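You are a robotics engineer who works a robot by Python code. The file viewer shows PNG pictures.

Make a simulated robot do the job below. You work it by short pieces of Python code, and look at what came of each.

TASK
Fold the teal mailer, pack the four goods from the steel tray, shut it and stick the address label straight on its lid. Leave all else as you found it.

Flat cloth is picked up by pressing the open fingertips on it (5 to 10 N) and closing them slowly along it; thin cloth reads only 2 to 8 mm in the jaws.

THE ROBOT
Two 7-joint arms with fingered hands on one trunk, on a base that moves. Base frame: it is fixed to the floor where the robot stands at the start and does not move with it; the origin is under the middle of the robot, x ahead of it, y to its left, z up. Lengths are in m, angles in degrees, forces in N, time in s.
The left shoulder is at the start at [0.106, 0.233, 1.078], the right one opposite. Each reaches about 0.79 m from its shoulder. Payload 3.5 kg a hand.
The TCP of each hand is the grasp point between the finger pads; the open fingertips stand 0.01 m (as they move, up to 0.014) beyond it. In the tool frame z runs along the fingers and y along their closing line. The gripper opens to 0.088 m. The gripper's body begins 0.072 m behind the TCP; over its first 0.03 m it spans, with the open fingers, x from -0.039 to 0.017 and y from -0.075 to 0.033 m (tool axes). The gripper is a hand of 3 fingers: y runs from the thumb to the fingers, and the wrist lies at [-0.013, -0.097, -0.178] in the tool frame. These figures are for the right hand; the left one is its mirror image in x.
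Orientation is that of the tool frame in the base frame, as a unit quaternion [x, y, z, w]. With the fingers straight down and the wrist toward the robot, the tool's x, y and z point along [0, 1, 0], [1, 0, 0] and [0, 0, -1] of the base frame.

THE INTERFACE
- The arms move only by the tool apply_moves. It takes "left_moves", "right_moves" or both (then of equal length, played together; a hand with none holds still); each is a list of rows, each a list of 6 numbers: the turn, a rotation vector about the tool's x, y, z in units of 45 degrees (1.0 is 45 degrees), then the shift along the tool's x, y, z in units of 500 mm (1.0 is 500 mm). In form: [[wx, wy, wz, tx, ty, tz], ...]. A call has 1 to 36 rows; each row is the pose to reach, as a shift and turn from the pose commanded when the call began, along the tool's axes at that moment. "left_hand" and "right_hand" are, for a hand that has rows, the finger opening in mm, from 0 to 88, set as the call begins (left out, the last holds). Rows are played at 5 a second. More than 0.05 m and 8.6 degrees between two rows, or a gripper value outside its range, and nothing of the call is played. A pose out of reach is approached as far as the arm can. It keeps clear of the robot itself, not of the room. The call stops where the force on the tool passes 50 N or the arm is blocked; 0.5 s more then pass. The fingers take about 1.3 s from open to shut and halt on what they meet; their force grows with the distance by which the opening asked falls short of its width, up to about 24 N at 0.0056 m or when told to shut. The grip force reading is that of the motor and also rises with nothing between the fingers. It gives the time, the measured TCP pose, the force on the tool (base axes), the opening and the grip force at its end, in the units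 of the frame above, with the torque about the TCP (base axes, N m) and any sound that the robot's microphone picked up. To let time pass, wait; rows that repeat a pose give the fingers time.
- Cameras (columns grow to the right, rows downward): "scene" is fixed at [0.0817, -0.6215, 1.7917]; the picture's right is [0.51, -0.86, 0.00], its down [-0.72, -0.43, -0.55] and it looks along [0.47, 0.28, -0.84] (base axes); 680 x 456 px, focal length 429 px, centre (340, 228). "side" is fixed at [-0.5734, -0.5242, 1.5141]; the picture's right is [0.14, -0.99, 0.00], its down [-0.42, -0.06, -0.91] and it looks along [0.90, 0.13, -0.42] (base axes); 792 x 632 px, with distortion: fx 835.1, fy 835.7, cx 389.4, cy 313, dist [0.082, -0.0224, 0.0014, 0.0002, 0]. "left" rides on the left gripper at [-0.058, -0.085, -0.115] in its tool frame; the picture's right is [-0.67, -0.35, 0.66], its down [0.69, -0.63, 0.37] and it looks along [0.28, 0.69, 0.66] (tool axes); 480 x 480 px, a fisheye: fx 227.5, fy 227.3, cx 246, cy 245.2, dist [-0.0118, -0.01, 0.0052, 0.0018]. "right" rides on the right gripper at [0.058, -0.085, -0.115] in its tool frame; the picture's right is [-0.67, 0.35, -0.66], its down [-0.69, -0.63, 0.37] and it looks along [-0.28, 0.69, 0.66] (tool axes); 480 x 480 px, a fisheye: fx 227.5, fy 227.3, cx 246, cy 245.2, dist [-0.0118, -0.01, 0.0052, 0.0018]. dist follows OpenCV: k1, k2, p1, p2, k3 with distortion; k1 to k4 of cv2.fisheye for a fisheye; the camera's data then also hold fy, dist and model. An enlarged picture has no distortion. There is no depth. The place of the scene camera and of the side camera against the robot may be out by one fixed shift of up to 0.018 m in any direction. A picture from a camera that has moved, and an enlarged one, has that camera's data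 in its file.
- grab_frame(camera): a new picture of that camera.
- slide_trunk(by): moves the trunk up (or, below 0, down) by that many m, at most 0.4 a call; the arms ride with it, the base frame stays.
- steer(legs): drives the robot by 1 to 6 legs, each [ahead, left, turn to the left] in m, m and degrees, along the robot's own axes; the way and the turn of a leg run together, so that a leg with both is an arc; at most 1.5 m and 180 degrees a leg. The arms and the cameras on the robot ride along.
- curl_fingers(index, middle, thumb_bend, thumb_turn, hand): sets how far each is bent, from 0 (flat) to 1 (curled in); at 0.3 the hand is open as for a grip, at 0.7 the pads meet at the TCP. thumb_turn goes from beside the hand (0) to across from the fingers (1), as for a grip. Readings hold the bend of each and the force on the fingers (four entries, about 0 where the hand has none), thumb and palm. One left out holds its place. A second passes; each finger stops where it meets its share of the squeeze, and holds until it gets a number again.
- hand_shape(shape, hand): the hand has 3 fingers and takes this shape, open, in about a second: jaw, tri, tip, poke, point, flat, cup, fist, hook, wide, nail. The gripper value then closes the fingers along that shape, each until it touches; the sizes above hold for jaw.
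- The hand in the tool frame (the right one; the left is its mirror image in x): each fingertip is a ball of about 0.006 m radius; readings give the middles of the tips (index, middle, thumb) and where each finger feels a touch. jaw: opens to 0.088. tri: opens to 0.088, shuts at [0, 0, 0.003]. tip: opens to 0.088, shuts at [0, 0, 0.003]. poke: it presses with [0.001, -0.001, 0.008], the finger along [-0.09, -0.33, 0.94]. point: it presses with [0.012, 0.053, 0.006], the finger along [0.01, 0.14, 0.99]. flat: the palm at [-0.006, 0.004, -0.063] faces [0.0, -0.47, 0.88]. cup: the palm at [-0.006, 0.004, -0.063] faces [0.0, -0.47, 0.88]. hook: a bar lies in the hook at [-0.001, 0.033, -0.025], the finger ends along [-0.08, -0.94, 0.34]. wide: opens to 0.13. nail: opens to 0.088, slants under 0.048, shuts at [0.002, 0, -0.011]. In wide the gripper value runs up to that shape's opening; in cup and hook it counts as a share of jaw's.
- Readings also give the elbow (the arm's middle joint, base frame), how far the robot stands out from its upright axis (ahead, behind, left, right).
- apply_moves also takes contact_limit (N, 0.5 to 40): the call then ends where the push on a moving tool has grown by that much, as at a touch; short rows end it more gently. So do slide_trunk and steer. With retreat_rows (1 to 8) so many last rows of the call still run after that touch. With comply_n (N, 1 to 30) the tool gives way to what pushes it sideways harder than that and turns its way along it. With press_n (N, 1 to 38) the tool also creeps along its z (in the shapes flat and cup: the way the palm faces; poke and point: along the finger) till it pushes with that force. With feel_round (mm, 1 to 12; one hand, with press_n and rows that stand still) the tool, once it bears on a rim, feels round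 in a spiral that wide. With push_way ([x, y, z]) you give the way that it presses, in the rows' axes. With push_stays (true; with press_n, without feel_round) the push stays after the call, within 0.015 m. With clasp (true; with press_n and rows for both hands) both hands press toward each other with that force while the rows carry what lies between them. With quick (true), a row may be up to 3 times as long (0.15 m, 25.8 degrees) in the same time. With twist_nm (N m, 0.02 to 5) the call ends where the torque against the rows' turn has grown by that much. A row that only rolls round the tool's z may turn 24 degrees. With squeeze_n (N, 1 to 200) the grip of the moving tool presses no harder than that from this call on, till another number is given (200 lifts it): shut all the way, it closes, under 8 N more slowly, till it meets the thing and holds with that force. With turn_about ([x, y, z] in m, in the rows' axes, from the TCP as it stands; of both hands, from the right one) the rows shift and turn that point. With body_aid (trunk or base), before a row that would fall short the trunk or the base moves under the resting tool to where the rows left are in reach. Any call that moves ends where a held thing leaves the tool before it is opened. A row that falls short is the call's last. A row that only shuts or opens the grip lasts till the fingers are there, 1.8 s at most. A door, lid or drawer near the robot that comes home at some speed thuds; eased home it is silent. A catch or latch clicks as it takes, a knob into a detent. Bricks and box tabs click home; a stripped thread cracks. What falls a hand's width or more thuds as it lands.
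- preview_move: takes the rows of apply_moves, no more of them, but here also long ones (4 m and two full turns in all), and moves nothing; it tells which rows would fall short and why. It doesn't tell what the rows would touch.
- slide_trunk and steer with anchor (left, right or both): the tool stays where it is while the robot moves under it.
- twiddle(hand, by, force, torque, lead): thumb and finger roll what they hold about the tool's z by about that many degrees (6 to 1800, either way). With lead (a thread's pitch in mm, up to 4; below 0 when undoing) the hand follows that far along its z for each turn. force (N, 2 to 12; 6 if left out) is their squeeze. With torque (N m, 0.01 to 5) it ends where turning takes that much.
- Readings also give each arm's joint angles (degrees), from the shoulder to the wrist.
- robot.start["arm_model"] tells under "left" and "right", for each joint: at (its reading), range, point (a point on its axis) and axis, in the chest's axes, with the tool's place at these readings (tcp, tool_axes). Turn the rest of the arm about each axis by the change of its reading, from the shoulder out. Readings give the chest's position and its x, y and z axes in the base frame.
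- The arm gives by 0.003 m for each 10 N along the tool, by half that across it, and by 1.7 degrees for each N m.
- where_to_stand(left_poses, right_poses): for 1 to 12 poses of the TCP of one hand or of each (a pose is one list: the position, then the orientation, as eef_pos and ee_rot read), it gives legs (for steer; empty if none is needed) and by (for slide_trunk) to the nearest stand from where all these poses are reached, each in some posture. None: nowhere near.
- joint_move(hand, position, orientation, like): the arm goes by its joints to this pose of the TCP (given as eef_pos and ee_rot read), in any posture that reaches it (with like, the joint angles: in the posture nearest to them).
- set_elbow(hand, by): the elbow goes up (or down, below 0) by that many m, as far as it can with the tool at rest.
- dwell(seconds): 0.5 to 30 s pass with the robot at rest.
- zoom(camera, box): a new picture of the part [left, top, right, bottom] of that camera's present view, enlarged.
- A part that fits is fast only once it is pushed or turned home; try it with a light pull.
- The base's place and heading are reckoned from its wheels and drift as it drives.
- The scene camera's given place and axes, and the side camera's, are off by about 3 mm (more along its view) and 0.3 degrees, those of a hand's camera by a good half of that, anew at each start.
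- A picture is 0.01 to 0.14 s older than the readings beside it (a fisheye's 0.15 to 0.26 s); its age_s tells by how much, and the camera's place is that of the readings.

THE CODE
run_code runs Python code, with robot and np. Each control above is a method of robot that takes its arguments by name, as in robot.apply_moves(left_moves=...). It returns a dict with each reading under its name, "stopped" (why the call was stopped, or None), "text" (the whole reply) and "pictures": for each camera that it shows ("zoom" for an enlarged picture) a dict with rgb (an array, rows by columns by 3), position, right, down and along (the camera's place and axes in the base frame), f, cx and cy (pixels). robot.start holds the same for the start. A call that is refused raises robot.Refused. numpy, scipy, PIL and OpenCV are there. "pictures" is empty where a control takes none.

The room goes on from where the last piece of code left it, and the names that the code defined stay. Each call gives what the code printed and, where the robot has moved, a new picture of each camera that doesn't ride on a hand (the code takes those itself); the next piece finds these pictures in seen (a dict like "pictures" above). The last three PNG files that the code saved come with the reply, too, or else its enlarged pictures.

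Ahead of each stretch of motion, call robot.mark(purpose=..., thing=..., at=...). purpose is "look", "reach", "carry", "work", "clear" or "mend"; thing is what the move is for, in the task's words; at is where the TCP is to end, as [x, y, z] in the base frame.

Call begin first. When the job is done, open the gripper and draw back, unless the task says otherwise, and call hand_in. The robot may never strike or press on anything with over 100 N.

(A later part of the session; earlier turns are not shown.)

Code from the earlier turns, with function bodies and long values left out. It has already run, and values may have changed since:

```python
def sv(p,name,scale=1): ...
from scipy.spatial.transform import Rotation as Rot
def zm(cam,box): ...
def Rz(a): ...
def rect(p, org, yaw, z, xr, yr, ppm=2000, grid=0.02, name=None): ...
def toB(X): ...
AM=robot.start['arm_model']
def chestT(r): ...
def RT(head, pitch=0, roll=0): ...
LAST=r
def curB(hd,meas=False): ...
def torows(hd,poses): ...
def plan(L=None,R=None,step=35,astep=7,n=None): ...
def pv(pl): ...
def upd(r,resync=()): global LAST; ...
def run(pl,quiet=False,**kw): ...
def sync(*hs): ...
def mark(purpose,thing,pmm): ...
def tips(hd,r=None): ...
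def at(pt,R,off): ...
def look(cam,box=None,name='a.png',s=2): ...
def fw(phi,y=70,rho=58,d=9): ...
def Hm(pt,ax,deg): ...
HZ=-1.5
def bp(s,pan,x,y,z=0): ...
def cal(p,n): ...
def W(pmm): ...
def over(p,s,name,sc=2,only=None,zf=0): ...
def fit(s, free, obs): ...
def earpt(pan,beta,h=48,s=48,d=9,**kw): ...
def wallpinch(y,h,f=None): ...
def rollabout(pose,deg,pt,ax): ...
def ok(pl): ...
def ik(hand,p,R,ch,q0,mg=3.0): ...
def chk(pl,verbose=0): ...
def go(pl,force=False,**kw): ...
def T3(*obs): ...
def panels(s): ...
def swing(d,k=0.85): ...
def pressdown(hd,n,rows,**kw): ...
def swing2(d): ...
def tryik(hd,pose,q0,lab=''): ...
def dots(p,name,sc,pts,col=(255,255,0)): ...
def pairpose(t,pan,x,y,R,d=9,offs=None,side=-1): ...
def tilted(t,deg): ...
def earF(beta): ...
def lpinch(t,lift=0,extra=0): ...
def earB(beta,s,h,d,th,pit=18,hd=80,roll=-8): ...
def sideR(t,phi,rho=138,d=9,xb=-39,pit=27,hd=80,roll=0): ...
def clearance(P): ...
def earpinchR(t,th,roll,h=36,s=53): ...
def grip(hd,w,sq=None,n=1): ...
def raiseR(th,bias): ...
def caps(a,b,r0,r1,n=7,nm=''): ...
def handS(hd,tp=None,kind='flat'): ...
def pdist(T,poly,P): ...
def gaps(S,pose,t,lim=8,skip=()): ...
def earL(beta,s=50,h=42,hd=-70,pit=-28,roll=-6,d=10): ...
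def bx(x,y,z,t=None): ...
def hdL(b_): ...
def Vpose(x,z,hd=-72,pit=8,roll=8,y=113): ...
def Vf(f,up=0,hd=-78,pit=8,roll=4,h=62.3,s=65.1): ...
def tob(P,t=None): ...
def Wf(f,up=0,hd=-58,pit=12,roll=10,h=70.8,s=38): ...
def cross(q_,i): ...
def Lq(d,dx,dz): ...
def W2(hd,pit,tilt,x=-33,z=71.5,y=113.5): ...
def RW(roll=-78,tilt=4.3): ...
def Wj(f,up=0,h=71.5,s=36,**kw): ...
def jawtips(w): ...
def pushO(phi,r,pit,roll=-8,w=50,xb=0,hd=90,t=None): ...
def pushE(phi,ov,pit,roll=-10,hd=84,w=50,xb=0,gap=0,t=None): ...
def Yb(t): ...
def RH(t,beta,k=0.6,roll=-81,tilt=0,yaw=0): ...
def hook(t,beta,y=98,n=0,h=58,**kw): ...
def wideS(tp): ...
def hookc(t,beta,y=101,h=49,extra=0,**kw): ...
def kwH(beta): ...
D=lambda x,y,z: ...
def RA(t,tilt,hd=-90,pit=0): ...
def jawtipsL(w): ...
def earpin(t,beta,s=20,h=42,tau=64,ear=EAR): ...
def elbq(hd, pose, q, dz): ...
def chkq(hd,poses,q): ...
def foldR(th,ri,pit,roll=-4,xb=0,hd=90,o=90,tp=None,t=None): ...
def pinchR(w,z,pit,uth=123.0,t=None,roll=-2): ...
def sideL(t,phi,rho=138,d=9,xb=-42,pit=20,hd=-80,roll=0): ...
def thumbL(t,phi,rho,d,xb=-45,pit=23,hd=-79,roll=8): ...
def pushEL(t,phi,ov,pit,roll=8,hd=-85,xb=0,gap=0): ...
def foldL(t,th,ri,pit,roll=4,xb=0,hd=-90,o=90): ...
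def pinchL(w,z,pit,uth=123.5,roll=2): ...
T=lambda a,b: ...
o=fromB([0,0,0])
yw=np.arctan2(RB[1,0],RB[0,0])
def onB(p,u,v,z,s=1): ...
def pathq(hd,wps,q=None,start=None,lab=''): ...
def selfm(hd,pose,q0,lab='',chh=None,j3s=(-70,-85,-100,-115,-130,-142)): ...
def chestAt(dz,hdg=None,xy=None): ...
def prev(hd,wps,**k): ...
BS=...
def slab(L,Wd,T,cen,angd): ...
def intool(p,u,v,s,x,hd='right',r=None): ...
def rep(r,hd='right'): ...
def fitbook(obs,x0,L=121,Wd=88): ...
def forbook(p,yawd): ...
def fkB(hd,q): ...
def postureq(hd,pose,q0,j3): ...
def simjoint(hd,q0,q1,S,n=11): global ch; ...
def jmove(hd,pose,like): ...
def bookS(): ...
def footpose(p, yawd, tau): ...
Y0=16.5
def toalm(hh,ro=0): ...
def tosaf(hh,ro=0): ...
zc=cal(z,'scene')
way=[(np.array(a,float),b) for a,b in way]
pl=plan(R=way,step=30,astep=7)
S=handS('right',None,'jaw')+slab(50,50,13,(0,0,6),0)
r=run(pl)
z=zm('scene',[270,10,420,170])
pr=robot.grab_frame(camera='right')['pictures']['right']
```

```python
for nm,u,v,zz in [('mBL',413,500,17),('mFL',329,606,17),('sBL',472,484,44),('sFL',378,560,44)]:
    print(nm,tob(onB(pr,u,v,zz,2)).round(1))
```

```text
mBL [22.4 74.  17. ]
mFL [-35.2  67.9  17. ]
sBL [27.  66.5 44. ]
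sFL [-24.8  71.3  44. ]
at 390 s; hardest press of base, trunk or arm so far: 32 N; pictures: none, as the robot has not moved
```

```python
p,R=curB('right')
r=run(plan(R=[(p+D(-2,0,-8),R),(p+D(-2,0,-19),R)],step=5),contact_limit=1.5);rep(r)
```

```text
t 391.4 stopped: stopped in row 4 (right hand): the force on the tool changed by as much as was asked; the commanded pose now lies on the row's line, as far along as the tool got
  right B mm [-26.7 -43.1  27.5] F [ 0.1 -0.4  0.6] w 44.1 g 10.4 elb [ -51. -328.  367.] q [ 125.   11. -109.   91.   90.  -70.  131.]
   right joints allow a turn about the tool's z of: [10.0, -50.0] | hardest press of base, trunk or arm so far: 32 N | stops so far: 1 | stopped in row 4 (right hand): the force on the tool changed by as much as was asked; the commanded pose now lies on the row's line, as far along as the tool got
t 391.4 stopped in row 4 (right hand): the force on the tool changed by as much as was asked; the commanded pose now lies on the row's line, as far along as the tool got tips [[5.4, 28.5, 2.5], [-9.1, 27.4, 3.9], [0.0, -29.6, 3.7]] touch [[6.3, 25.6, 3.1], [-9.9, 23.5, 3.8], [-0.2, -26.2, 3.4]] [5.7, 3.4, 0.1, 0.1, 9.3, 0.0] F [ 0.1 -0.4  0.6]
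at 391 s; hardest press of base, trunk or arm so far: 32 N; pictures: scene, side
```

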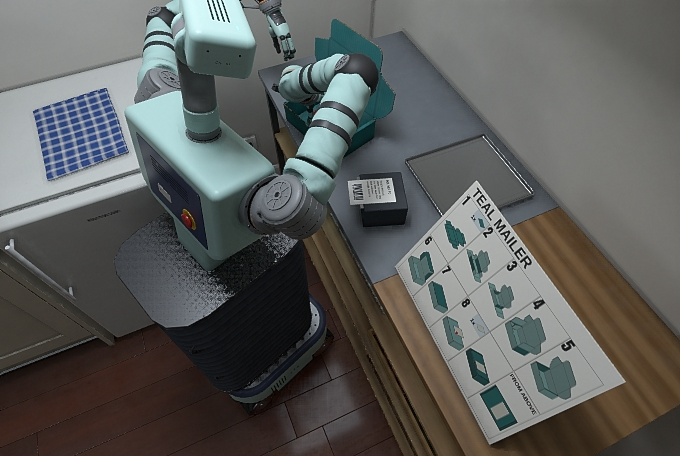

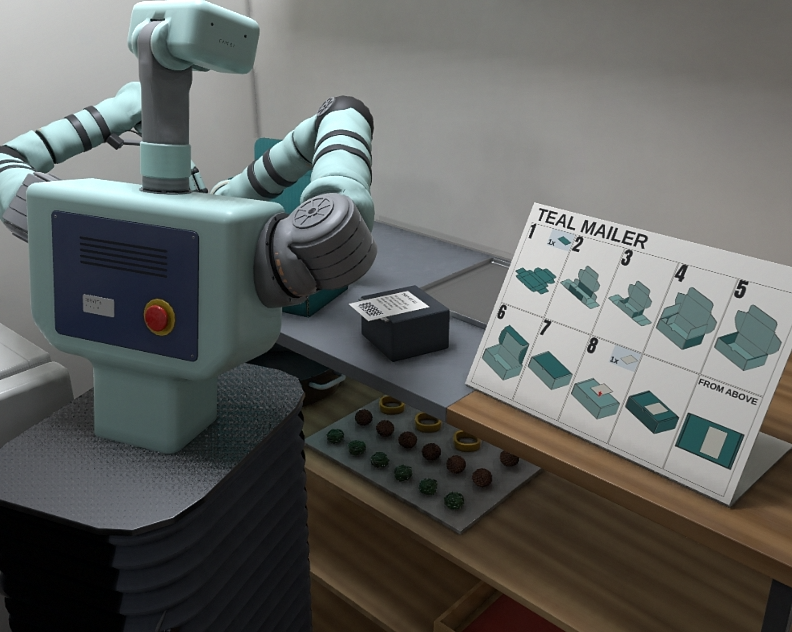

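```python
pr=robot.grab_frame(camera='right')['pictures']['right'];pl_=robot.grab_frame(camera='left')['pictures']['left']
over(pr,BS,'a.png',2,only=['f','b','lid','t','dL','dR','sL','sR'])
over(pl_,BS,'b.png',2,only=['f','b','lid','t','dL','dR','sL','sR'])
over(zc,BS,'c.png',1.6,only=['f','b','lid','t','dL','dR','sL','sR'])
```

```text
at 391 s; hardest press of base, trunk or arm so far: 32 N; pictures: a.png, b.png, c.png
```

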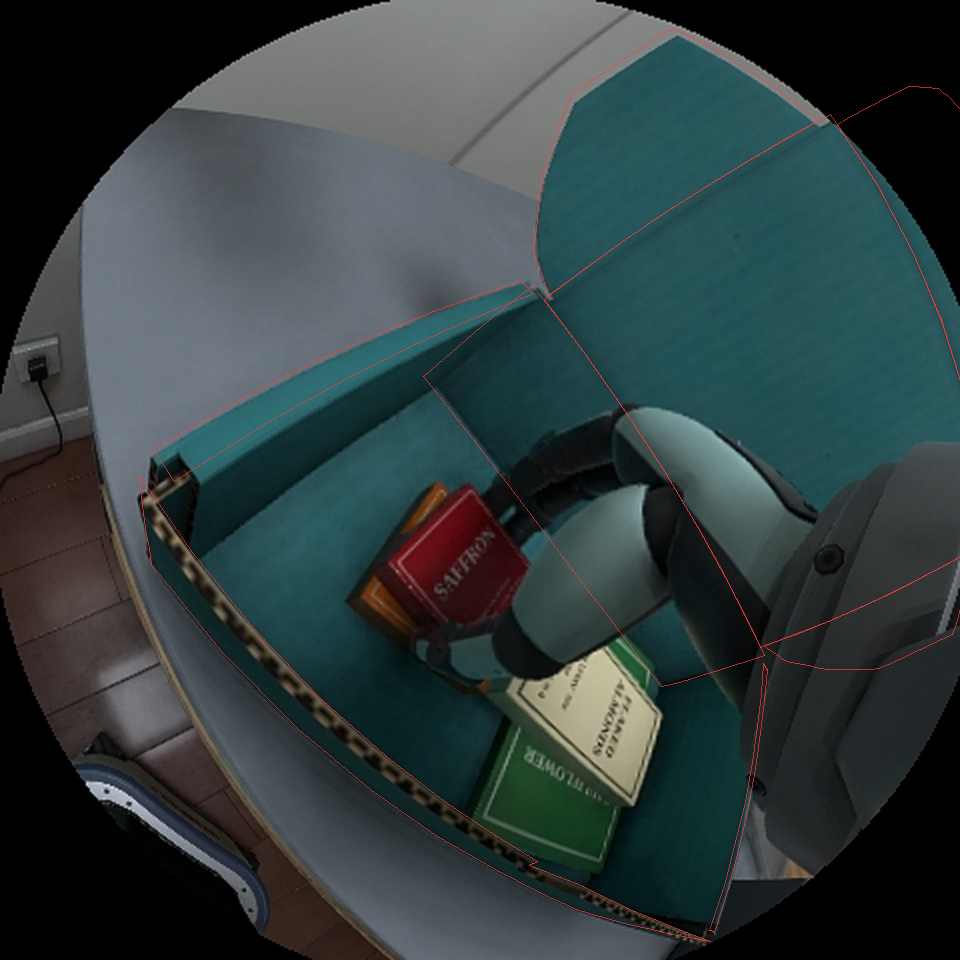

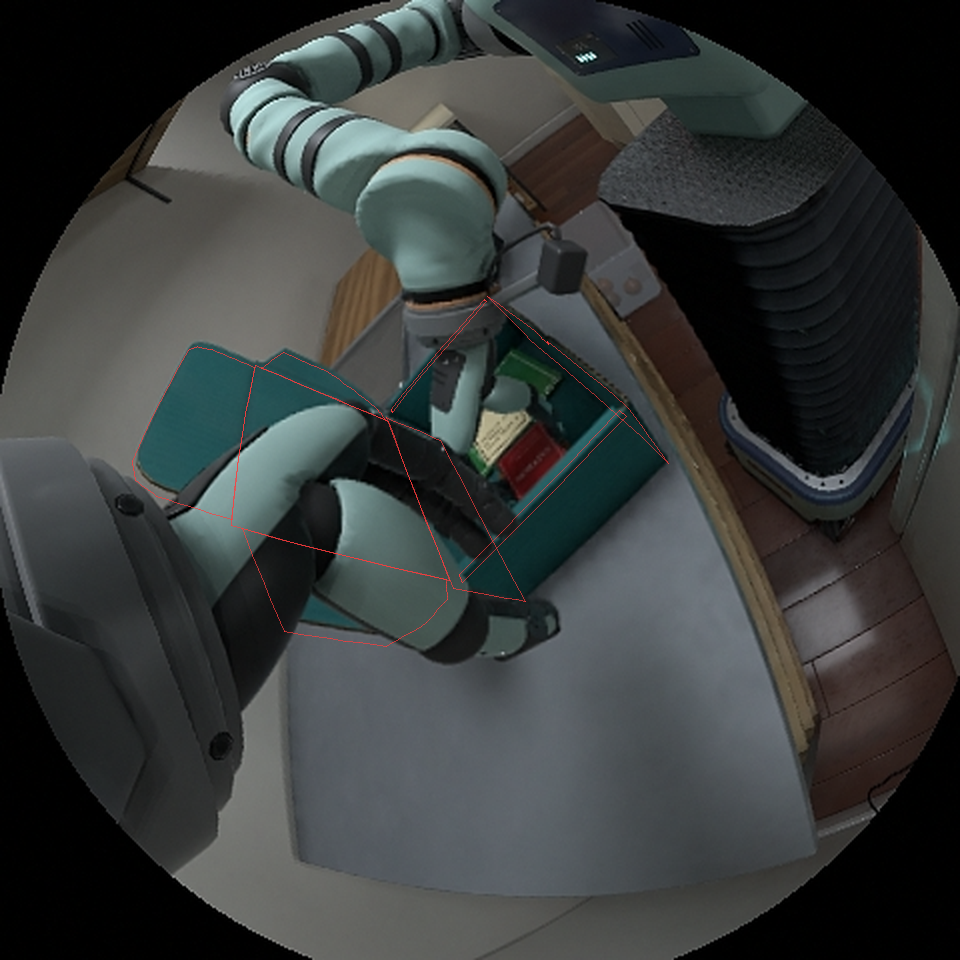

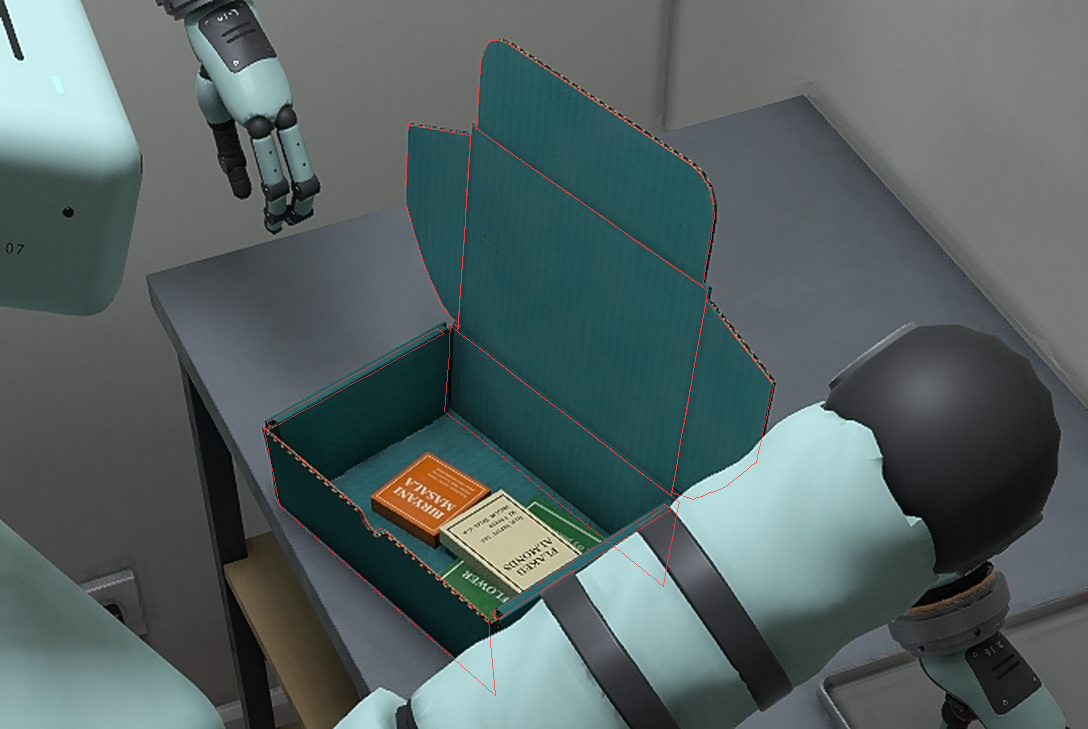

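```python
print('HZ',HZ)
t=dict(BS,dL=90,dR=90)
for al in (0,15,30,45,60,90,97):
    t['lid']=al
    print(al,[tob(bp(t,'dL',x,y,-3)).round(1).tolist() for x,y in [(145,105.5),(152,124),(175,146),(207,166),(261,166)]],tob(bp(t,'lid',288.5,0,0)).round(1))
print('wall top',[tob(bp(t,'sL',x,y,-3)).round(1) for x,y in [(71.5,186.5),(71.5,193)]],'inner',tob(bp(t,'iL',0,200,-3)).round(1),tob(bp(t,'iL',0,200,0)).round(1),'front top',tob(bp(t,'f',-144.5,50,0)).round(1))
print(AM['right']['range'],AM['left']['range'])
ch=chestT(LAST)
for dz in (-0.05,0,0.05): print(dz,toB(chestAt(dz)[0])*1000)
print(toB(ch[0])*1000,LAST.get('trunk'),[k for k in LAST if not k.startswith(('left','right'))])
PIN=np.array([0,0,3.])
def tuckpose(th,pitch,y=-10,d=51,lid=None,t0=None,roll=0,dh=0):
    t=dict(t0 or BS,t=th)
    if lid is not None:t['lid']=lid
    return at(bp(t,'t',288.5+d,y,-1.5),RT(t['yaw']+dh,pitch,roll),PIN)
q=np.array(LAST['right_joint angles'])
for th,pi in [(0,10),(15,35),(40,55),(70,70),(100,85),(120,95)]:
    ps=tuckpose(th,pi);q=tryik('right',ps,q,'%d %d %s'%(th,pi,tob(ps[0]).round()))
```

```text
HZ -1.5
0 [[82.7, 107.0, 72.0], [65.1, 107.0, 81.2], [46.1, 107.0, 106.7], [30.2, 107.0, 140.9], [36.7, 107.0, 194.5]] [ 98.7  -0.  214.6]
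15 [[82.0, 107.0, 72.0], [62.7, 107.0, 76.3], [37.7, 107.0, 96.0], [13.5, 107.0, 124.9], [5.9, 107.0, 178.4]] [ 60.5   0.  213.9]
30 [[81.4, 107.0, 71.8], [61.6, 107.0, 71.0], [32.4, 107.0, 83.6], [1.5, 107.0, 105.2], [-19.6, 107.0, 154.9]] [ 23.9  -0.  203.3]
45 [[80.8, 107.0, 71.5], [61.9, 107.0, 65.6], [30.4, 107.0, 70.2], [-5.0, 107.0, 83.1], [-38.3, 107.0, 125.6]] [ -8.7  -0.  183.6]
60 [[80.4, 107.0, 71.0], [63.6, 107.0, 60.4], [32.0, 107.0, 56.7], [-5.6, 107.0, 60.0], [-48.7, 107.0, 92.5]] [-35.2   0.  156.2]
90 [[79.9, 107.0, 69.8], [70.7, 107.0, 52.3], [45.2, 107.0, 33.3], [11.0, 107.0, 17.3], [-42.6, 107.0, 23.9]] [-62.7  -0.   85.8]
97 [[79.8, 107.0, 69.5], [72.8, 107.0, 51.0], [49.8, 107.0, 29.0], [17.8, 107.0, 9.0], [-36.2, 107.0, 9.0]] [-63.7  -0.   68. ]
wall top [array([ 71.5, 115.5,  74. ]), array([ 71.5, 109. ,  74. ])] inner [ -0.  107.5  65.5] [ -0.  110.5  65.5] front top [-77.   50.   71.5]
[[-66.0, 170.0], [-23.0, 147.0], [-147.0, 147.0], [2.0, 144.0], [-164.0, 164.0], [-164.0, 164.0], [-172.0, 172.0]] [[-66.0, 170.0], [-23.0, 147.0], [-147.0, 147.0], [2.0, 144.0], [-164.0, 164.0], [-164.0, 164.0], [-172.0, 172.0]]
-0.05 [-405.9459 -321.3122  270.5188]
0 [-426.7317 -328.7581  322.4   ]
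0.05 [-447.5175 -336.204   374.2812]
[-402.2195 -318.0659  259.2   ] None ['stopped', 'text', 'time', 'trunk travel left (down, up)', 'robot x, y, heading', 'stands out', 'chest position', 'chest axes', 'hardest press of base, trunk or arm so far', 'stops so far', 'stopped in row 4 (right hand)', 'pictures']
0 10 [104. -10. 268.] err 0 0 [137.  28. -99.  79. 108. -84. 110.] elb [ -55. -399.  458.] wr [ -29. -115.  427.] d 491 {}
15 35 [ 89. -10. 267.] err 0 0 [ 141.   28. -105.   99.   83.  -92.  142.] elb [ -67. -397.  471.] wr [ -96. -134.  358.] d 427 {}
40 55 [ 68. -10. 259.] err 0 0 [ 137.   22. -108.  107.   76. -120.  169.] elb [ -64. -370.  447.] wr [-135. -146.  281.] d 394 {}
70 70 [ 50. -10. 238.] err 0 0 [ 105.   20.  -89.  109.   57. -158.  169.] elb [   1. -380.  290.] wr [-152. -151.  208.] d 390 {}
100 85 [ 45. -10. 212.] err 0 0 [  95.   16.  -94.  102.   34. -161.  168.] elb [  -3. -379.  229.] wr [-143. -148.  131.] d 414 {'disp': 122}
120 95 [ 49. -10. 194.] err 0 0 [  92.   14.  -98.   94.   21. -160.  169.] elb [  -9. -376.  203.] wr [-123. -142.   82.] d 444 {'table': 81, 'disp': 93}
at 391 s; hardest press of base, trunk or arm so far: 32 N; pictures: none, as the robot has not moved
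```

```python
for roll in (25,45):
    q=np.array(LAST['right_joint angles']);print('roll',roll)
    for th,pi in [(0,10),(40,45),(80,60),(120,80)]:
        ps=tuckpose(th,pi,y=-30,roll=roll);q=tryik('right',ps,q,'%d %d %s'%(th,pi,tob(ps[0]).round()))
for roll in (0,-25):
    q=np.array(LAST['left_joint angles']);print('left roll',roll)
    for th,pi in [(0,10),(40,45),(80,60),(120,80)]:
        ps=tuckpose(th,pi,y=30,roll=roll);q=tryik('left',ps,q,'%d %d %s'%(th,pi,tob(ps[0]).round()))
def flapR(sg,psi,gam,yaw=None):
    a,g=np.radians([psi,gam]);y=np.array([np.cos(a),sg*np.sin(a),0]);z=np.array([np.sin(a)*np.cos(g),-sg*np.cos(a)*np.cos(g),-np.sin(g)])
    return Rz(np.radians(BS['yaw'] if yaw is None else yaw))@np.stack([np.cross(y,z),y,z],1)
def flappose(sg,phi,lid,psi,gam,s=106,d=49,t0=None):
    k='dL' if sg>0 else 'dR';t=dict(t0 or BS,lid=lid);t[k]=phi
    return at(bp(t,k,142.5+s,sg*(105.5+d),-1.5),flapR(sg,psi,gam,t['yaw']),PIN)
for dz in (None,0.04):
  ch=chestT(LAST) if dz is None else chestAt(dz)
  for hd,sg in(('right',-1),('left',1)):
    q=np.array(LAST[hd+'_joint angles']);print(hd,dz)
    for phi,lid,psi,gam in [(0,0,10,30),(50,0,40,30),(102,0,65,30),(102,25,65,25),(102,45,65,20)]:
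        ps=flappose(sg,phi,lid,psi,gam);q=tryik(hd,ps,q,'%d %d %s'%(phi,lid,tob(ps[0]).round()))
ch=chestT(LAST)
```

```text
roll 25
0 10 [104. -31. 268.] err 0 0 [132.  46. -98.  97.  89. -58. 120.] elb [ -22. -488.  450.] wr [   2. -205.  405.] d 432 {}
40 45 [ 68. -31. 259.] err 0 0 [124.  44. -98. 121.  46. -92. 160.] elb [  -2. -481.  414.] wr [ -86. -231.  301.] d 340 {}
80 60 [ 47. -31. 230.] err 0 0 [ 114.   38. -101.  125.   34. -116.  169.] elb [  16. -458.  359.] wr [-111. -238.  224.] d 324 {}
120 80 [ 49. -31. 195.] err 0 0 [ 101.   32. -106.  116.    9. -128.  169.] elb [  26. -445.  278.] wr [ -97. -234.  126.] d 362 {'table': 126, 'disp': 99}
roll 45
0 10 [104. -32. 267.] err 0 0 [120.  54. -91. 105.  66. -44. 133.] elb [   5. -534.  404.] wr [  22. -250.  366.] d 405 {}
40 45 [ 69. -32. 259.] err 0 0 [103.  52. -84. 123.  17. -72. 155.] elb [  28. -542.  329.] wr [ -45. -270.  273.] d 333 {'card': 104}
80 60 [ 48. -32. 230.] err 0 0 [ 95.  48. -88. 125.  -3. -83. 157.] elb [  34. -534.  283.] wr [ -64. -275.  205.] d 323 {'card': 84}
120 80 [ 50. -32. 195.] err 0 0 [ 90.  43. -98. 115. -29. -91. 163.] elb [  33. -517.  242.] wr [ -45. -270.  119.] d 366 {'table': 119, 'disp': 70, 'card': 84}
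left roll 0
0 10 [104.  30. 268.] err 0 0 [  95.   53.  -47.  103.   95. -114.   98.] elb [-222.  143.  306.] wr [-48. -52. 427.] d 411 {}
40 45 [ 68.  30. 259.] err 0 0 [  80.   58.  -50.  133.   50. -110.  113.] elb [-259.  175.  251.] wr [-147.  -81.  316.] d 286 {}
80 60 [ 47.  30. 230.] err 0 0 [  71.   57.  -59.  140.   21. -111.  119.] elb [-275.  178.  205.] wr [-175.  -90.  236.] d 256 {}
120 80 [ 49.  30. 195.] err 0 0 [  67.   55.  -77.  131.  -16. -111.  133.] elb [-280.  173.  176.] wr [-163.  -86.  130.] d 297 {}
left roll -25
0 10 [104.  31. 268.] err 0 0 [ 82.  59. -36. 106.  93. -88.  90.] elb [-263.  177.  265.] wr [-65.  21. 405.] d 400 {}
40 45 [ 68.  31. 259.] err 0 0 [ 60.  63. -31. 132.  40. -68.  97.] elb [-325.  200.  195.] wr [-153.   -5.  301.] d 291 {}
80 60 [ 47.  31. 230.] err 0 0 [ 43.  58. -30. 137.   7. -58.  97.] elb [-360.  188.  127.] wr [-178.  -12.  224.] d 268 {'fridge': 126}
120 80 [ 49.  31. 195.] err 0 0 [ 29.  46. -30. 127. -52. -36. 114.] elb [-395.  144.   51.] wr [-164.   -8.  126.] d 312 {'fridge': 46}
right None
0 0 [  95. -157.  176.] err 0 0 [ 97.  74. -87. 121.  35. -35. 159.] elb [  -4. -654.  326.] wr [  43. -380.  254.] d 341 {'card': 96}
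50 0 [  56. -139.  181.] err 0 0 [  57.   33.  -36.  132.   49. -124.  169.] elb [ -17. -543.   97.] wr [ -73. -312.  259.] d 290 {'table': 97, 'disp': 57, 'card': 48}
102 0 [ 45. -96. 182.] err 0 0 [  52.   -6.  -34.  117.   16. -148.  169.] elb [-122. -381.   37.] wr [-127. -200.  260.] d 355 {'table': 37, 'disp': 35}
102 25 [  2. -96. 157.] err 0 0 [  42.   -6.  -44.  124.    3. -143.  169.] elb [-158. -405.    4.] wr [-174. -216.  220.] d 327 {'table': 37, 'disp': 60}
102 45 [-23. -97. 125.] err 0 0 [  33.   -3.  -52.  126.  -12. -131.  169.] elb [-189. -438.  -21.] wr [-202. -227.  173.] d 320 {'table': 68, 'disp': 85}
left None
0 0 [ 95. 157. 176.] err 0 0 [ 56.  85. -43. 104. 120. -28.  54.] elb [-411.  226.  260.] wr [-126.  191.  254.] d 407 {}
50 0 [ 56. 139. 181.] err 0 0 [ 60.  91. -49. 133.  44. -56. 162.] elb [-427.  226.  287.] wr [-187.   71.  259.] d 286 {}
102 0 [ 45.  96. 182.] err 0 0 [  45.   33.  -20.  138.   49. -139.  169.] elb [-297.  104.   56.] wr [-171.  -53.  260.] d 266 {'fridge': 129}
102 25 [  2.  96. 157.] err 21 3 [ 24. -20.  -5. 141.  -6. -95. 100.] elb [-335. -161.  -18.] wr [-194.  -73.  217.] d 251 {'fridge': 104}
102 45 [-23.  97. 125.] err 28 4 [  4. -20. -12. 141. -16. -67.  98.] elb [-419. -185.  -30.] wr [-220.  -85.  151.] d 251 {'fridge': 94}
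right 0.04
0 0 [  95. -157.  176.] err 0 0 [ 66.  58. -74. 104.  24. -29. 147.] elb [ -35. -648.  323.] wr [  43. -380.  254.] d 407 {'card': 113}
50 0 [  56. -139.  181.] err 0 0 [ 46.  37. -52. 118.  26. -94. 167.] elb [ -69. -593.  200.] wr [ -73. -312.  259.] d 351 {'card': 108}
102 0 [ 45. -96. 182.] err 0 0 [  37.    0.  -42.  104.    3. -121.  169.] elb [-166. -448.  122.] wr [-128. -200.  260.] d 406 {'table': 129, 'disp': 75}
102 25 [  2. -96. 157.] err 0 0 [  26.   -1.  -47.  109.  -12. -114.  169.] elb [-214. -470.   91.] wr [-174. -216.  220.] d 387 {'disp': 107}
102 45 [-23. -97. 125.] err 0 0 [  15.   -2.  -50.  108.  -29. -101.  169.] elb [-265. -488.   72.] wr [-202. -227.  173.] d 391 {}
left 0.04
0 0 [ 95. 157. 176.] err 0 0 [ 51.  70. -58.  88. 137. -21.  22.] elb [-406.  198.  318.] wr [-126.  191.  254.] d 464 {}
50 0 [ 56. 139. 181.] err 0 0 [  81.   78. -102.  119.  161.   48.  -10.] elb [-394.  198.  411.] wr [-187.   70.  259.] d 348 {}
102 0 [ 45.  96. 182.] err 0 0 [  89.   60. -105.  125.  161.  102.  -20.] elb [-301.  156.  408.] wr [-171.  -53.  260.] d 324 {}
102 25 [  2.  96. 157.] err 0 0 [  85.   58. -112.  131.  143.  114.  -17.] elb [-299.  156.  386.] wr [-219.  -65.  220.] d 298 {}
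102 45 [-23.  97. 125.] err 0 0 [  79.   54. -117.  130.  127.  124.  -15.] elb [-292.  150.  351.] wr [-248.  -71.  173.] d 302 {}
at 391 s; hardest press of base, trunk or arm so far: 32 N; pictures: none, as the robot has not moved
```

```python
def flapR(sg,psi,gam,yaw=None,out=True):
    a,g=np.radians([psi,gam]);y=np.array([np.cos(a),sg*np.sin(a),0])*(-1 if out else 1);z=np.array([np.sin(a)*np.cos(g),-sg*np.cos(a)*np.cos(g),-np.sin(g)])
    return Rz(np.radians(BS['yaw'] if yaw is None else yaw))@np.stack([np.cross(y,z),y,z],1)
for dz in (None,0.0):
  ch=chestT(LAST) if dz is None else chestAt(dz)
  for hd,sg in(('right',-1),('left',1)):
    q=np.array(LAST[hd+'_joint angles']);print(hd,dz)
    for phi,lid,psi,gam in [(102,0,100,60),(50,0,70,40),(0,0,40,30),(0,0,30,30),(0,0,40,50),(50,0,70,40),(102,0,100,30),(102,25,100,25),(102,45,100,20)]:
        ps=flappose(sg,phi,lid,psi,gam);q=tryik(hd,ps,q,'%d %d %d %d %s'%(phi,lid,psi,gam,tob(ps[0]).round()))
ch=chestT(LAST)
```

```text
right None
102 0 100 60 [ 46. -95. 183.] err 0 0 [ 129.   56. -104.  115.   85.  -40.   26.] elb [ -14. -541.  437.] wr [  -9. -269.  343.] d 365 {}
50 0 70 40 [  56. -138.  181.] err 0 0 [ 120.   71. -105.  120.   89.  -13.  -36.] elb [ -14. -624.  398.] wr [  33. -357.  305.] d 343 {}
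0 0 40 30 [  94. -156.  176.] err 0 0 [ 129.   60. -134.   94.   20.   55.  -21.] elb [ -10. -571.  423.] wr [ 150. -384.  276.] d 442 {}
0 0 30 30 [  94. -157.  176.] err 0 0 [ 126.   56. -133.   85.   10.   71.  -25.] elb [  -1. -553.  412.] wr [ 180. -376.  276.] d 472 {}
0 0 40 50 [  94. -156.  177.] err 0 0 [ 136.   49. -142.   84.    8.   66.    1.] elb [ -23. -514.  453.] wr [ 168. -344.  321.] d 474 {}
50 0 70 40 [  56. -138.  181.] err 0 0 [ 146.   58. -141.  119.   91.   16.  -41.] elb [ -54. -561.  487.] wr [  33. -357.  305.] d 348 {}
102 0 100 30 [ 45. -95. 182.] err 6 6 [ 155.   31. -144.  130.  161.   59.  -99.] elb [-105. -429.  521.] wr [ -69. -299.  267.] d 302 {}
102 25 100 25 [  1. -95. 157.] err 6 4 [ 158.   19. -144.  138.  161.   78. -101.] elb [-137. -372.  514.] wr [-120. -308.  234.] d 267 {}
102 45 100 20 [-23. -95. 125.] err 0 0 [ 137.   26. -126.  139.  161.  102. -139.] elb [ -50. -392.  446.] wr [-160. -299.  197.] d 259 {}
left None
102 0 100 60 [ 46.  95. 183.] err 0 0 [ 62.  65. -24. 115. 108. -84. -12.] elb [-328.  205.  214.] wr [-110.   70.  343.] d 363 {}
50 0 70 40 [ 56. 138. 181.] err 0 0 [ 45.  57.  -2. 106. 127. -90. -65.] elb [-356.  193.  141.] wr [-122.  166.  305.] d 400 {}
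0 0 40 30 [ 94. 156. 176.] err 0 0 [  59.   49.   -6.   70.  159. -124.  -91.] elb [-287.  170.  158.] wr [-38. 253. 276.] d 513 {}
0 0 30 30 [ 94. 157. 176.] err 8 6 [  61.   42.    1.   67.  161. -139.  -84.] elb [-261.  149.  148.] wr [-24. 249. 275.] d 522 {}
0 0 40 50 [ 94. 156. 177.] err 2 1 [  69.   48.  -12.   66.  161. -140.  -67.] elb [-254.  161.  192.] wr [ -5. 226. 321.] d 524 {}
50 0 70 40 [ 56. 138. 181.] err 0 0 [  46.   40.   11.  106.  125. -114.  -52.] elb [-311.  145.   90.] wr [-122.  166.  305.] d 399 {}
102 0 100 30 [ 45.  95. 182.] err 0 0 [  41.   23.    6.  133.   78. -110.  -32.] elb [-301.   70.   27.] wr [-173.   38.  282.] d 289 {'fridge': 115}
102 25 100 25 [  1.  95. 157.] err 8 1 [ 28.  38.  -0. 141.  70. -87. -34.] elb [-385.  124.   33.] wr [-214.   30.  245.] d 251 {'fridge': 48}
102 45 100 20 [-23.  95. 125.] err 24 4 [ 16.  36.  -0. 141.  64. -69. -52.] elb [-445.  102.    9.] wr [-232.   38.  190.] d 251 {'fridge': 0}
right 0.0
102 0 100 60 [ 46. -95. 183.] err 0 0 [ 127.   45. -121.  109.   61.  -23.   43.] elb [ -42. -503.  507.] wr [  -9. -270.  343.] d 387 {}
50 0 70 40 [  56. -138.  181.] err 0 0 [ 110.   62. -112.  113.   29.   -3.   14.] elb [ -20. -603.  443.] wr [  33. -357.  305.] d 372 {}
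0 0 40 30 [  94. -156.  176.] err 0 0 [ 102.   57. -112.   85.    3.   51.  -12.] elb [  -5. -588.  405.] wr [ 150. -384.  276.] d 471 {'card': 127}
0 0 30 30 [  94. -157.  176.] err 0 0 [ 102.   53. -113.   75.   -6.   69.  -18.] elb [   1. -565.  396.] wr [ 180. -376.  276.] d 502 {}
0 0 40 50 [  94. -156.  177.] err 0 0 [ 113.   49. -122.   76.   -9.   62.    9.] elb [  -9. -536.  441.] wr [ 168. -344.  321.] d 498 {}
50 0 70 40 [  56. -138.  181.] err 0 0 [ 112.   62. -113.  113.   12.   -3.   31.] elb [ -21. -601.  447.] wr [  33. -357.  305.] d 372 {}
102 0 100 30 [ 45. -95. 182.] err 0 0 [ 109.   45. -106.  122.   33.  -69.   62.] elb [  -5. -513.  429.] wr [ -80. -278.  282.] d 335 {}
102 25 100 25 [  1. -95. 157.] err 0 0 [ 103.   40. -106.  129.   31.  -88.   69.] elb [   2. -498.  392.] wr [-130. -291.  243.] d 304 {}
102 45 100 20 [-23. -95. 125.] err 0 0 [  95.   35. -108.  130.   27. -103.   72.] elb [   5. -483.  342.] wr [-160. -299.  197.] d 301 {}
left 0.0
102 0 100 60 [ 46.  95. 183.] err 0 0 [ 53.  61. -30. 111. 100. -76. -21.] elb [-354.  188.  248.] wr [-110.   70.  343.] d 382 {}
50 0 70 40 [ 56. 138. 181.] err 0 0 [ 39.  55. -12.  99. 124. -80. -79.] elb [-387.  178.  196.] wr [-122.  166.  305.] d 424 {}
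0 0 40 30 [ 94. 156. 176.] err 0 0 [  56.   45.  -14.   58.  157. -121. -106.] elb [-300.  149.  218.] wr [-38. 253. 276.] d 541 {}
0 0 30 30 [ 94. 157. 176.] err 3 2 [  62.   36.    1.   45.  161. -153.  -90.] elb [-256.  116.  223.] wr [-13. 259. 276.] d 564 {}
0 0 40 50 [ 94. 156. 177.] err 0 0 [  64.   38.   -7.   53.  153. -148.  -74.] elb [-255.  122.  237.] wr [ -2. 228. 321.] d 552 {}
50 0 70 40 [ 56. 138. 181.] err 0 0 [  40.   27.   15.   99.  118. -121.  -61.] elb [-323.   87.  116.] wr [-122.  166.  305.] d 424 {}
102 0 100 30 [ 45.  95. 182.] err 0 0 [  29.    7.    9.  126.   68. -103.  -54.] elb [-341.  -13.   54.] wr [-173.   38.  282.] d 320 {'fridge': 96}
102 25 100 25 [  1.  95. 157.] err 0 0 [ 16.   4.   8. 135.  64. -95. -65.] elb [-400.  -45.   28.] wr [-222.   22.  243.] d 280 {'fridge': 32}
102 45 100 20 [-23.  95. 125.] err 0 0 [  5.  -2.   7. 137.  62. -83. -82.] elb [-452.  -89.   17.] wr [-252.   12.  197.] d 271 {'fridge': 19}
at 391 s; hardest press of base, trunk or arm so far: 32 N; pictures: none, as the robot has not moved
```

```python
print(LAST['trunk travel left (down, up)'],LAST['left_fingertips'],LAST['right_fingertips'])
def hS(hd,w):
    m=np.array([-1,1,1.]) if hd=='left' else np.ones(3)
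    tp=jawtips(w)*m;S=[];c=np.radians(np.interp(w,[0,50,88],[50,36,22]))
    K=[np.array([8,26,-57.])*m,np.array([-10,28,-56.])*m]
    for i,nm in enumerate(('index','middle')):
        d=tp[i]+19*np.array([0,np.sin(c),-np.cos(c)]);S+=[(tp[i],6,nm+'T')]+caps(tp[i],d,6,8.5,4,nm)[1:]+caps(d,K[i],7.5,9,7,nm)
    d=tp[2]+[0,-np.interp(w,[0,50,88],[9,4,0]),-20];e=np.array([3,-np.interp(w,[0,88],[36,46]),-60.])*m;tb=np.array([10,-40,-80.])*m
    S+=[(tp[2],6,'thumbT')]+caps(tp[2],d,6,8.5,4,'thumb')[1:]+caps(d,e,8,11,7,'thumb')+caps(e,tb,12,15,3,'thumb')
    S+=caps(np.array([-3,12,-70.])*m,np.array([-6,-40,-105.])*m,19,21,4,'palm')
    S+=[(np.array([-10,-62,-130.])*m,42,'flange'),(np.array([62,-92,-122.])*m,21,'cam'),(np.array([-13,-97,-178.])*m,48,'wrist')]
    return S
def lidframe(t):
    H=bp(t,'lid',142.5,0,-1.5);u=(bp(t,'lid',242.5,0,-1.5)-H)/100;e=(bp(t,'lid',142.5,100,-1.5)-H)/100;return H,u,e,np.cross(u,e)
def LP(t,sg,l,n,s):
    H,u,e,nn=lidframe(t);return H+u*s+e*sg*(105.5+l)+nn*n
def inlid(t,sg,P):
    H,u,e,nn=lidframe(t);d=np.array(P)-H;return np.array([d@e*sg-105.5,d@nn,d@u]).round(1)
def Tl(phi,d,off=7.5):
    a=np.radians(phi);return d*np.cos(a)+off*np.sin(a),d*np.sin(a)-off*np.cos(a)
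WF=54
def fork(sg,phi,hdg,s=107,d=47,off=7.5,lean=10,pitch=12,t=None):
    t=t or BS;hd='left' if sg>0 else 'right'
    R=Rz(np.radians(t['yaw']))@Rot.from_euler('y',-lean,degrees=True).as_matrix()@RT(-sg*hdg,pitch,0)
    l,n=Tl(phi,d,off);return at(LP(t,sg,l,n,s),R,jawtips(WF)[2])
for phi,hdg,s,off in [(0,122,140,13),(0,122,107,13),(0,111,107,7.5),(15,101,107,7.5),(30,90,107,7.5),(45,79,107,7.5),(60,70,107,7.5),(75,66,107,7.5),(90,66,107,7.5),(112,66,107,7.5)]:
    ps=fork(-1,phi,hdg,s,off=off);t=dict(BS,dR=phi,dL=phi)
    print(phi,hdg,tob(ps[0]).round(),'mid',inlid(BS,-1,ps[0]+ps[1]@jawtips(WF)[1]),gaps(hS('right',WF),ps,t,7))
```

```text
[-0.188, 0.266] [[-0.0045, 0.0196, 0.0028], [0.0087, 0.0201, 0.0025], [-0.0006, -0.0212, 0.0028]] [[0.0054, 0.0285, 0.0025], [-0.0091, 0.0274, 0.0039], [0.0, -0.0296, 0.0037]]
0 122 [  93. -126.  214.] mid [-12.9  16.4 144.7] {}
0 122 [  89. -126.  181.] mid [-12.9  16.4 111.7] {'dR:thumbT': 6, 'dR:thumb': 3}
0 111 [  89. -123.  183.] mid [-17.   10.4 115.1] {'lid:middleT': 3, 'lid:middle': 5, 'dR:thumbT': 0, 'dR:thumb': -3}
15 101 [  82. -122.  185.] mid [-18.2  12.  118.3] {'lid:middleT': 4, 'lid:middle': 6, 'dR:thumbT': 0, 'dR:thumb': -3}
30 90 [  76. -118.  187.] mid [-20.6  12.  121.8] {'lid:middleT': 4, 'lid:middle': 5, 'dR:thumbT': 0, 'dR:thumb': -2}
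45 79 [  71. -113.  190.] mid [-23.6  11.2 125.3] {'lid:middleT': 4, 'lid:middle': 4, 't:middle': 5, 'dR:thumbT': 0, 'dR:thumb': -1}
60 70 [  67. -106.  191.] mid [-28.1  11.1 128. ] {'lid:middleT': 4, 'lid:middle': 4, 't:middle': 4, 'dR:thumbT': 0, 'dR:thumb': 0}
75 66 [ 62. -96. 193.] mid [-36.4  13.8 129.1] {'lid:middleT': 6, 'lid:middle': 6, 't:middle': 6, 'dR:thumbT': 0, 'dR:thumb': 1}
90 66 [ 59. -84. 193.] mid [-48.3  17.3 129.1] {'dR:thumbT': 0, 'dR:thumb': 1}
112 66 [ 59. -66. 193.] mid [-66.4  16.7 129.1] {'dR:thumbT': 0, 'dR:thumb': 2}
at 391 s; hardest press of base, trunk or arm so far: 32 N; pictures: none, as the robot has not moved
```

```python
FK=[(0,122,142,13),(0,122,107,13),(0,111,107,8.5),(15,101,107,8.5),(30,90,107,8),(45,79,107,7.5),(60,70,107,7.5),(75,66,107,7.5),(90,66,107,7.5),(110,66,107,7.5)]
def forkway(sg,t=None): return [fork(sg,phi,hdg,s,off=off,t=t) for phi,hdg,s,off in FK]
WL=48
def corner(sg,phi,lid,hdg=14,pitch=15,roll=35,s=105,d=45,off=7.5,t0=None,w=None):
    t=dict(t0 or BS,lid=lid);R=RT(t['yaw']-sg*hdg,pitch,-sg*roll)
    l,n=Tl(phi,d,off);return at(LP(t,sg,l,n,s),R,jawtips(w or WL)[2])
for phi,lid,hdg,pitch,d in [(55,0,42,8,45),(75,0,26,10,45),(102,0,14,12,45),(102,15,14,14,45),(102,30,14,18,45),(102,50,14,25,40)]:
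    ps=corner(-1,phi,lid,hdg,pitch,d=d);t=dict(BS,dR=phi,dL=phi,lid=lid,t=62)
    print(phi,lid,tob(ps[0]).round(),'mid',inlid(t,-1,ps[0]+ps[1]@jawtips(WL)[1]),'idx',inlid(t,-1,ps[0]+ps[1]@jawtips(WL)[0]),gaps(hS('right',WL),ps,t,10))
ch0=chestT(LAST);ch=chestAt(0.018);print(toB(ch[0])*1000)
up=np.array([0,0,80.])
pR=(curB('right')[0]+up,curB('right')[1]);pL=(curB('left')[0]+up,curB('left')[1])
qR=tryik('right',pR,LAST['right_joint angles'],'R up');qL=tryik('left',pL,LAST['left_joint angles'],'L up')
fr,fl=forkway(-1),forkway(1)
qR=pathq('right',[(bx(10,-40,200),RT(Y0+60,5,0))]+fr[:2],qR,pR,'R to fork');qL=pathq('left',fl[:2],qL,pL,'L to fork')
qR=pathq('right',fr[2:],qR,fr[1],'R fork');qL=pathq('left',fl[2:],qL,fl[1],'L fork')
upf=lambda p:(p[0]+D(-10,0,45),p[1])
tw=[tuckpose(th,pi,y=-30,roll=25) for th,pi in [(0,15),(40,45),(80,60),(120,75)]]
qR=pathq('right',[upf(fr[-1]),(tw[0][0]+[0,0,35],tw[0][1]),tw[0]],qR,fr[-1],'R to tuck')
qR=pathq('right',tw[1:],qR,tw[0],'R tuck')
cw=lambda sg:[corner(sg,phi,lid,hdg,pitch,d=d) for phi,lid,hdg,pitch,d in [(55,0,42,8,45),(75,0,26,10,45),(102,0,14,12,45),(102,15,14,14,45),(102,30,14,18,45),(102,50,14,25,40)]]
qR=pathq('right',cw(-1)[:1],qR,tw[-1],'R to corner');qL=pathq('left',[upf(fl[-1])]+cw(1)[:1],qL,fl[-1],'L to corner')
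qR=pathq('right',cw(-1)[1:],qR,cw(-1)[0],'R corner');qL=pathq('left',cw(1)[1:],qL,cw(1)[0],'L corner')
ch=ch0
```

```text
55 0 [  86. -119.  184.] mid [ -3.5 -16.3 113.5] idx [-10.9  -6.5 120.2] {'lid:indexT': -1, 'lid:index': 2, 'lid:middleT': 9, 't:index': 8, 'dR:indexT': 6, 'dR:index': 8, 'dR:thumbT': 0, 'dR:thumb': 3}
75 0 [  81. -113.  186.] mid [ -1.5 -14.8 116.5] idx [-10.9  -7.1 123.4] {'lid:indexT': 0, 'lid:index': 2, 'lid:middleT': 7, 'lid:middle': 10, 't:index': 7, 'dR:indexT': 6, 'dR:index': 7, 'dR:middleT': 9, 'dR:thumbT': 0, 'dR:thumb': 3}
102 0 [ 78. -98. 188.] mid [-10.  -13.2 119. ] idx [-20.6  -7.4 126. ] {'lid:indexT': 0, 'lid:index': 2, 'lid:middleT': 6, 'lid:middle': 8, 't:index': 2, 'dR:index': 8, 'dR:middleT': 9, 'dR:middle': 10, 'dR:thumbT': 0, 'dR:thumb': 4}
102 15 [ 51. -98. 177.] mid [ -9.9 -14.9 105.4] idx [-20.4 -10.8 113.7] {'lid:indexT': 3, 'lid:index': 6, 'lid:middleT': 7, 't:index': 8, 'dR:index': 9, 'dR:thumbT': 0, 'dR:thumb': 4}
102 30 [ 27. -98. 160.] mid [ -9.7 -13.9  93.8] idx [-20.1 -11.5 102.9] {'lid:indexT': 4, 'lid:index': 8, 'lid:middleT': 6, 'dR:middleT': 10, 'dR:thumbT': 0, 'dR:thumb': 4}
102 50 [   7. -100.  133.] mid [ -8.2 -14.8  80.7] idx [-18.4 -14.7  90.3] {'lid:indexT': 7, 'lid:middleT': 7, 'dR:middleT': 10, 'dR:thumbT': 0, 'dR:thumb': 3}
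[-434.2146 -331.4386  341.0772]
R up err 0 0 [ 117.    8. -110.   81.   91.  -66.  121.] elb [ -82. -337.  437.] wr [-110.  -95.  285.] d 483 {}
L up err 0 0 [  64.   70.  -38.   83.  155. -112.  -28.] elb [-366.  197.  337.] wr [-89. 202. 415.] d 478 {}
R to fork n 18 err 0 mar 3 [ 87.  32. -66.  50. 157. -98. -61.] elb [  -4. -482.  340.] wr [ 187. -267.  347.] d 556 {}
L to fork n 6 err 0 mar 3 [  79.   34.  -31.   31.  155. -146.  -53.] elb [-214.   82.  317.] wr [ 56. 175. 346.] d 581 {}
R fork n 9 err 0 mar 11 [ 88.  48. -78. 100.  80. -37.  25.] elb [  -0. -558.  370.] wr [  32. -274.  337.] d 422 {'card': 127}
L fork n 9 err 0 mar 14 [ 47.  44. -17.  97. 106. -84. -11.] elb [-329.  143.  206.] wr [-78.  96. 337.] d 431 {}
R to tuck n 12 err 0 mar 42 [ 94.  37. -71.  96.  64. -75. 119.] elb [  -2. -495.  383.] wr [ -10. -208.  393.] d 437 {}
R tuck n 9 err 0 mar 18 [  74.   28.  -94.  102.  -17. -104.  154.] elb [ -20. -488.  252.] wr [-102. -235.  142.] d 416 {'disp': 100}
R to corner n 12 err 0 mar 18 [  98.   51. -103.   81.  -22.   32.  143.] elb [  -5. -561.  410.] wr [ 138. -333.  308.] d 485 {'disp': 110, 'card': 125}
L to corner n 9 err 0 mar 30 [ 58.  45. -23.  62. 134. -97.   9.] elb [-295.  142.  247.] wr [-21. 203. 308.] d 532 {}
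R corner n 7 err 0 mar 3 [  95.   53. -112.  121.   -5.  -53.  169.] elb [  -4. -577.  391.] wr [ -48. -351.  218.] d 341 {}
L corner n 7 err 0 mar 32 [ 17.  48. -10. 112.  90. -49.  22.] elb [-464.  141.  144.] wr [-187.  117.  218.] d 376 {'fridge': 122}
at 391 s; hardest press of base, trunk or arm so far: 32 N; pictures: none, as the robot has not moved
```

```python
def forkway(sg,t=None,lean=10,pitch=12): return [fork(sg,phi,hdg,s,off=off,t=t,lean=lean,pitch=pitch) for phi,hdg,s,off in FK]
for dz in (None,-0.02):
  ch=chestT(LAST) if dz is None else chestAt(dz)
  print('chest',toB(ch[0])*1000)
  up=np.array([0,0,0. if dz is None else 42])
  pR=(curB('right')[0]+up,curB('right')[1]);pL=(curB('left')[0]+up,curB('left')[1])
  for lean in (10,20):
    qR=tryik('right',pR,LAST['right_joint angles'],'R up');qL=tryik('left',pL,LAST['left_joint angles'],'L up')
    fr,fl=forkway(-1,lean=lean),forkway(1,lean=lean)
    qR=pathq('right',[(bx(10,-40,200),RT(Y0+60,5,0))]+fr[:2],qR,pR,'R to fork');qL=pathq('left',fl[:2],qL,pL,'L to fork')
    qR=pathq('right',fr[2:],qR,fr[1],'R fork');qL=pathq('left',fl[2:],qL,fl[1],'L fork')
    qR=pathq('right',[upf(fr[-1]),(tw[0][0]+[0,0,35],tw[0][1]),tw[0]],qR,fr[-1],'R to tuck')
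    qR=pathq('right',tw[1:],qR,tw[0],'R tuck')
ch=ch0
```

```text
chest [-402.2195 -318.0659  259.2   ]
R up err 0 0 [ 125.   11. -109.   90.   90.  -69.  130.] elb [ -52. -326.  366.] wr [-110.  -95.  205.] d 457 {}
L up err 0 0 [  64.   77.  -34.   93.  156. -108.  -26.] elb [-364.  220.  255.] wr [-89. 202. 335.] d 447 {}
R to fork n 18 err 0 mar 3 [  94.   42.  -58.   65.  157. -102.  -45.] elb [  34. -502.  283.] wr [ 187. -267.  347.] d 525 {'card': 105}
L to fork n 6 err 11 mar 3 [  79.   45.  -25.   61.  161. -143.  -32.] elb [-218.  139.  228.] wr [ 43. 167. 345.] d 536 {}
R fork n 9 err 0 mar 12 [ 96.  54. -65. 108.  90. -54.  31.] elb [  29. -560.  304.] wr [  32. -274.  337.] d 392 {'card': 68}
L fork n 9 err 2 mar 3 [  57.   44.   -6.  105.  113. -103.    8.] elb [-275.  152.  136.] wr [-78.  96. 337.] d 402 {}
R to tuck n 12 err 0 mar 36 [111.  44. -71. 101.  79. -82. 122.] elb [  20. -492.  362.] wr [ -10. -208.  393.] d 420 {'card': 96}
R tuck n 9 err 0 mar 16 [  94.   34.  -96.  118.    3. -118.  156.] elb [  29. -468.  247.] wr [-102. -235.  142.] d 352 {'disp': 100, 'card': 126}
R up err 0 0 [ 125.   11. -109.   90.   90.  -69.  130.] elb [ -52. -326.  366.] wr [-110.  -95.  205.] d 457 {}
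L up err 0 0 [  64.   77.  -34.   93.  156. -108.  -26.] elb [-364.  220.  255.] wr [-89. 202. 335.] d 447 {}
R to fork n 18 err 0 mar 10 [ 96.  48. -64.  77. 150. -87. -53.] elb [  33. -530.  300.] wr [ 158. -276.  350.] d 496 {'card': 93}
L to fork n 7 err 1 mar 3 [  77.   47.  -24.   66.  158. -140.  -39.] elb [-230.  148.  222.] wr [ 27. 166. 350.] d 523 {}
R fork n 9 err 0 mar 19 [ 96.  55. -67. 115.  74. -51.  38.] elb [  28. -568.  306.] wr [   7. -282.  325.] d 366 {'card': 78}
L fork n 9 err 0 mar 12 [ 53.  44.  -4. 112. 105. -95.   0.] elb [-294.  155.  120.] wr [-103.   89.  325.] d 376 {}
R to tuck n 13 err 0 mar 29 [110.  44. -69. 101.  78. -83. 122.] elb [  21. -491.  358.] wr [ -10. -208.  393.] d 420 {'card': 97}
R tuck n 9 err 0 mar 17 [  93.   34.  -95.  118.    2. -117.  155.] elb [  29. -470.  244.] wr [-102. -235.  142.] d 352 {'disp': 99, 'card': 124}
chest [-418.4174 -325.7797  301.6475]
R up err 0 0 [ 121.   10. -109.   85.   91.  -67.  125.] elb [ -67. -332.  403.] wr [-110.  -95.  247.] d 471 {}
L up err 0 0 [  64.   73.  -36.   88.  155. -110.  -27.] elb [-365.  208.  297.] wr [-89. 202. 377.] d 463 {}
R to fork n 18 err 0 mar 3 [ 91.  38. -64.  59. 157. -98. -54.] elb [  16. -496.  316.] wr [ 187. -267.  347.] d 539 {'card': 128}
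L to fork n 6 err 6 mar 3 [  78.   38.  -24.   47.  161. -152.  -36.] elb [-214.  108.  267.] wr [ 54. 173. 346.] d 562 {}
R fork n 9 err 0 mar 11 [ 93.  52. -74. 104.  84. -44.  28.] elb [  14. -561.  344.] wr [  32. -274.  337.] d 405 {'card': 99}
L fork n 9 err 0 mar 8 [  50.   37.   -4.  102.  108. -103.    1.] elb [-292.  123.  148.] wr [-78.  96. 337.] d 415 {}
R to tuck n 12 err 0 mar 38 [103.  41. -73.  99.  71. -77. 122.] elb [   9. -494.  380.] wr [ -10. -208.  393.] d 427 {}
R tuck n 9 err 0 mar 16 [  84.   31.  -96.  110.   -6. -112.  156.] elb [   7. -476.  254.] wr [-102. -235.  142.] d 384 {'disp': 101}
R up err 0 0 [ 121.   10. -109.   85.   91.  -67.  125.] elb [ -67. -332.  403.] wr [-110.  -95.  247.] d 471 {}
L up err 0 0 [  64.   73.  -36.   88.  155. -110.  -27.] elb [-365.  208.  297.] wr [-89. 202. 377.] d 463 {}
R to fork n 18 err 0 mar 13 [ 91.  44. -66.  72. 148. -85. -59.] elb [  17. -525.  323.] wr [ 158. -276.  350.] d 510 {'card': 117}
L to fork n 7 err 0 mar 6 [  75.   48.  -36.   61.  154. -126.  -56.] elb [-248.  143.  271.] wr [ 27. 166. 350.] d 536 {}
R fork n 9 err 0 mar 20 [ 87.  51. -67. 111.  67. -49.  35.] elb [  14. -569.  315.] wr [   7. -282.  325.] d 381 {'card': 97}
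L fork n 9 err 0 mar 14 [ 50.  57. -22. 109. 104. -68. -13.] elb [-346.  184.  205.] wr [-103.   89.  325.] d 388 {}
R to tuck n 13 err 0 mar 32 [ 97.  39. -64.  98.  70. -84. 119.] elb [  14. -491.  346.] wr [ -10. -208.  393.] d 427 {'card': 111}
R tuck n 9 err 0 mar 23 [  79.   31.  -91.  110.  -12. -106.  149.] elb [   4. -487.  231.] wr [-102. -235.  142.] d 384 {'disp': 94, 'card': 117}
at 391 s; hardest press of base, trunk or arm so far: 32 N; pictures: none, as the robot has not moved
```

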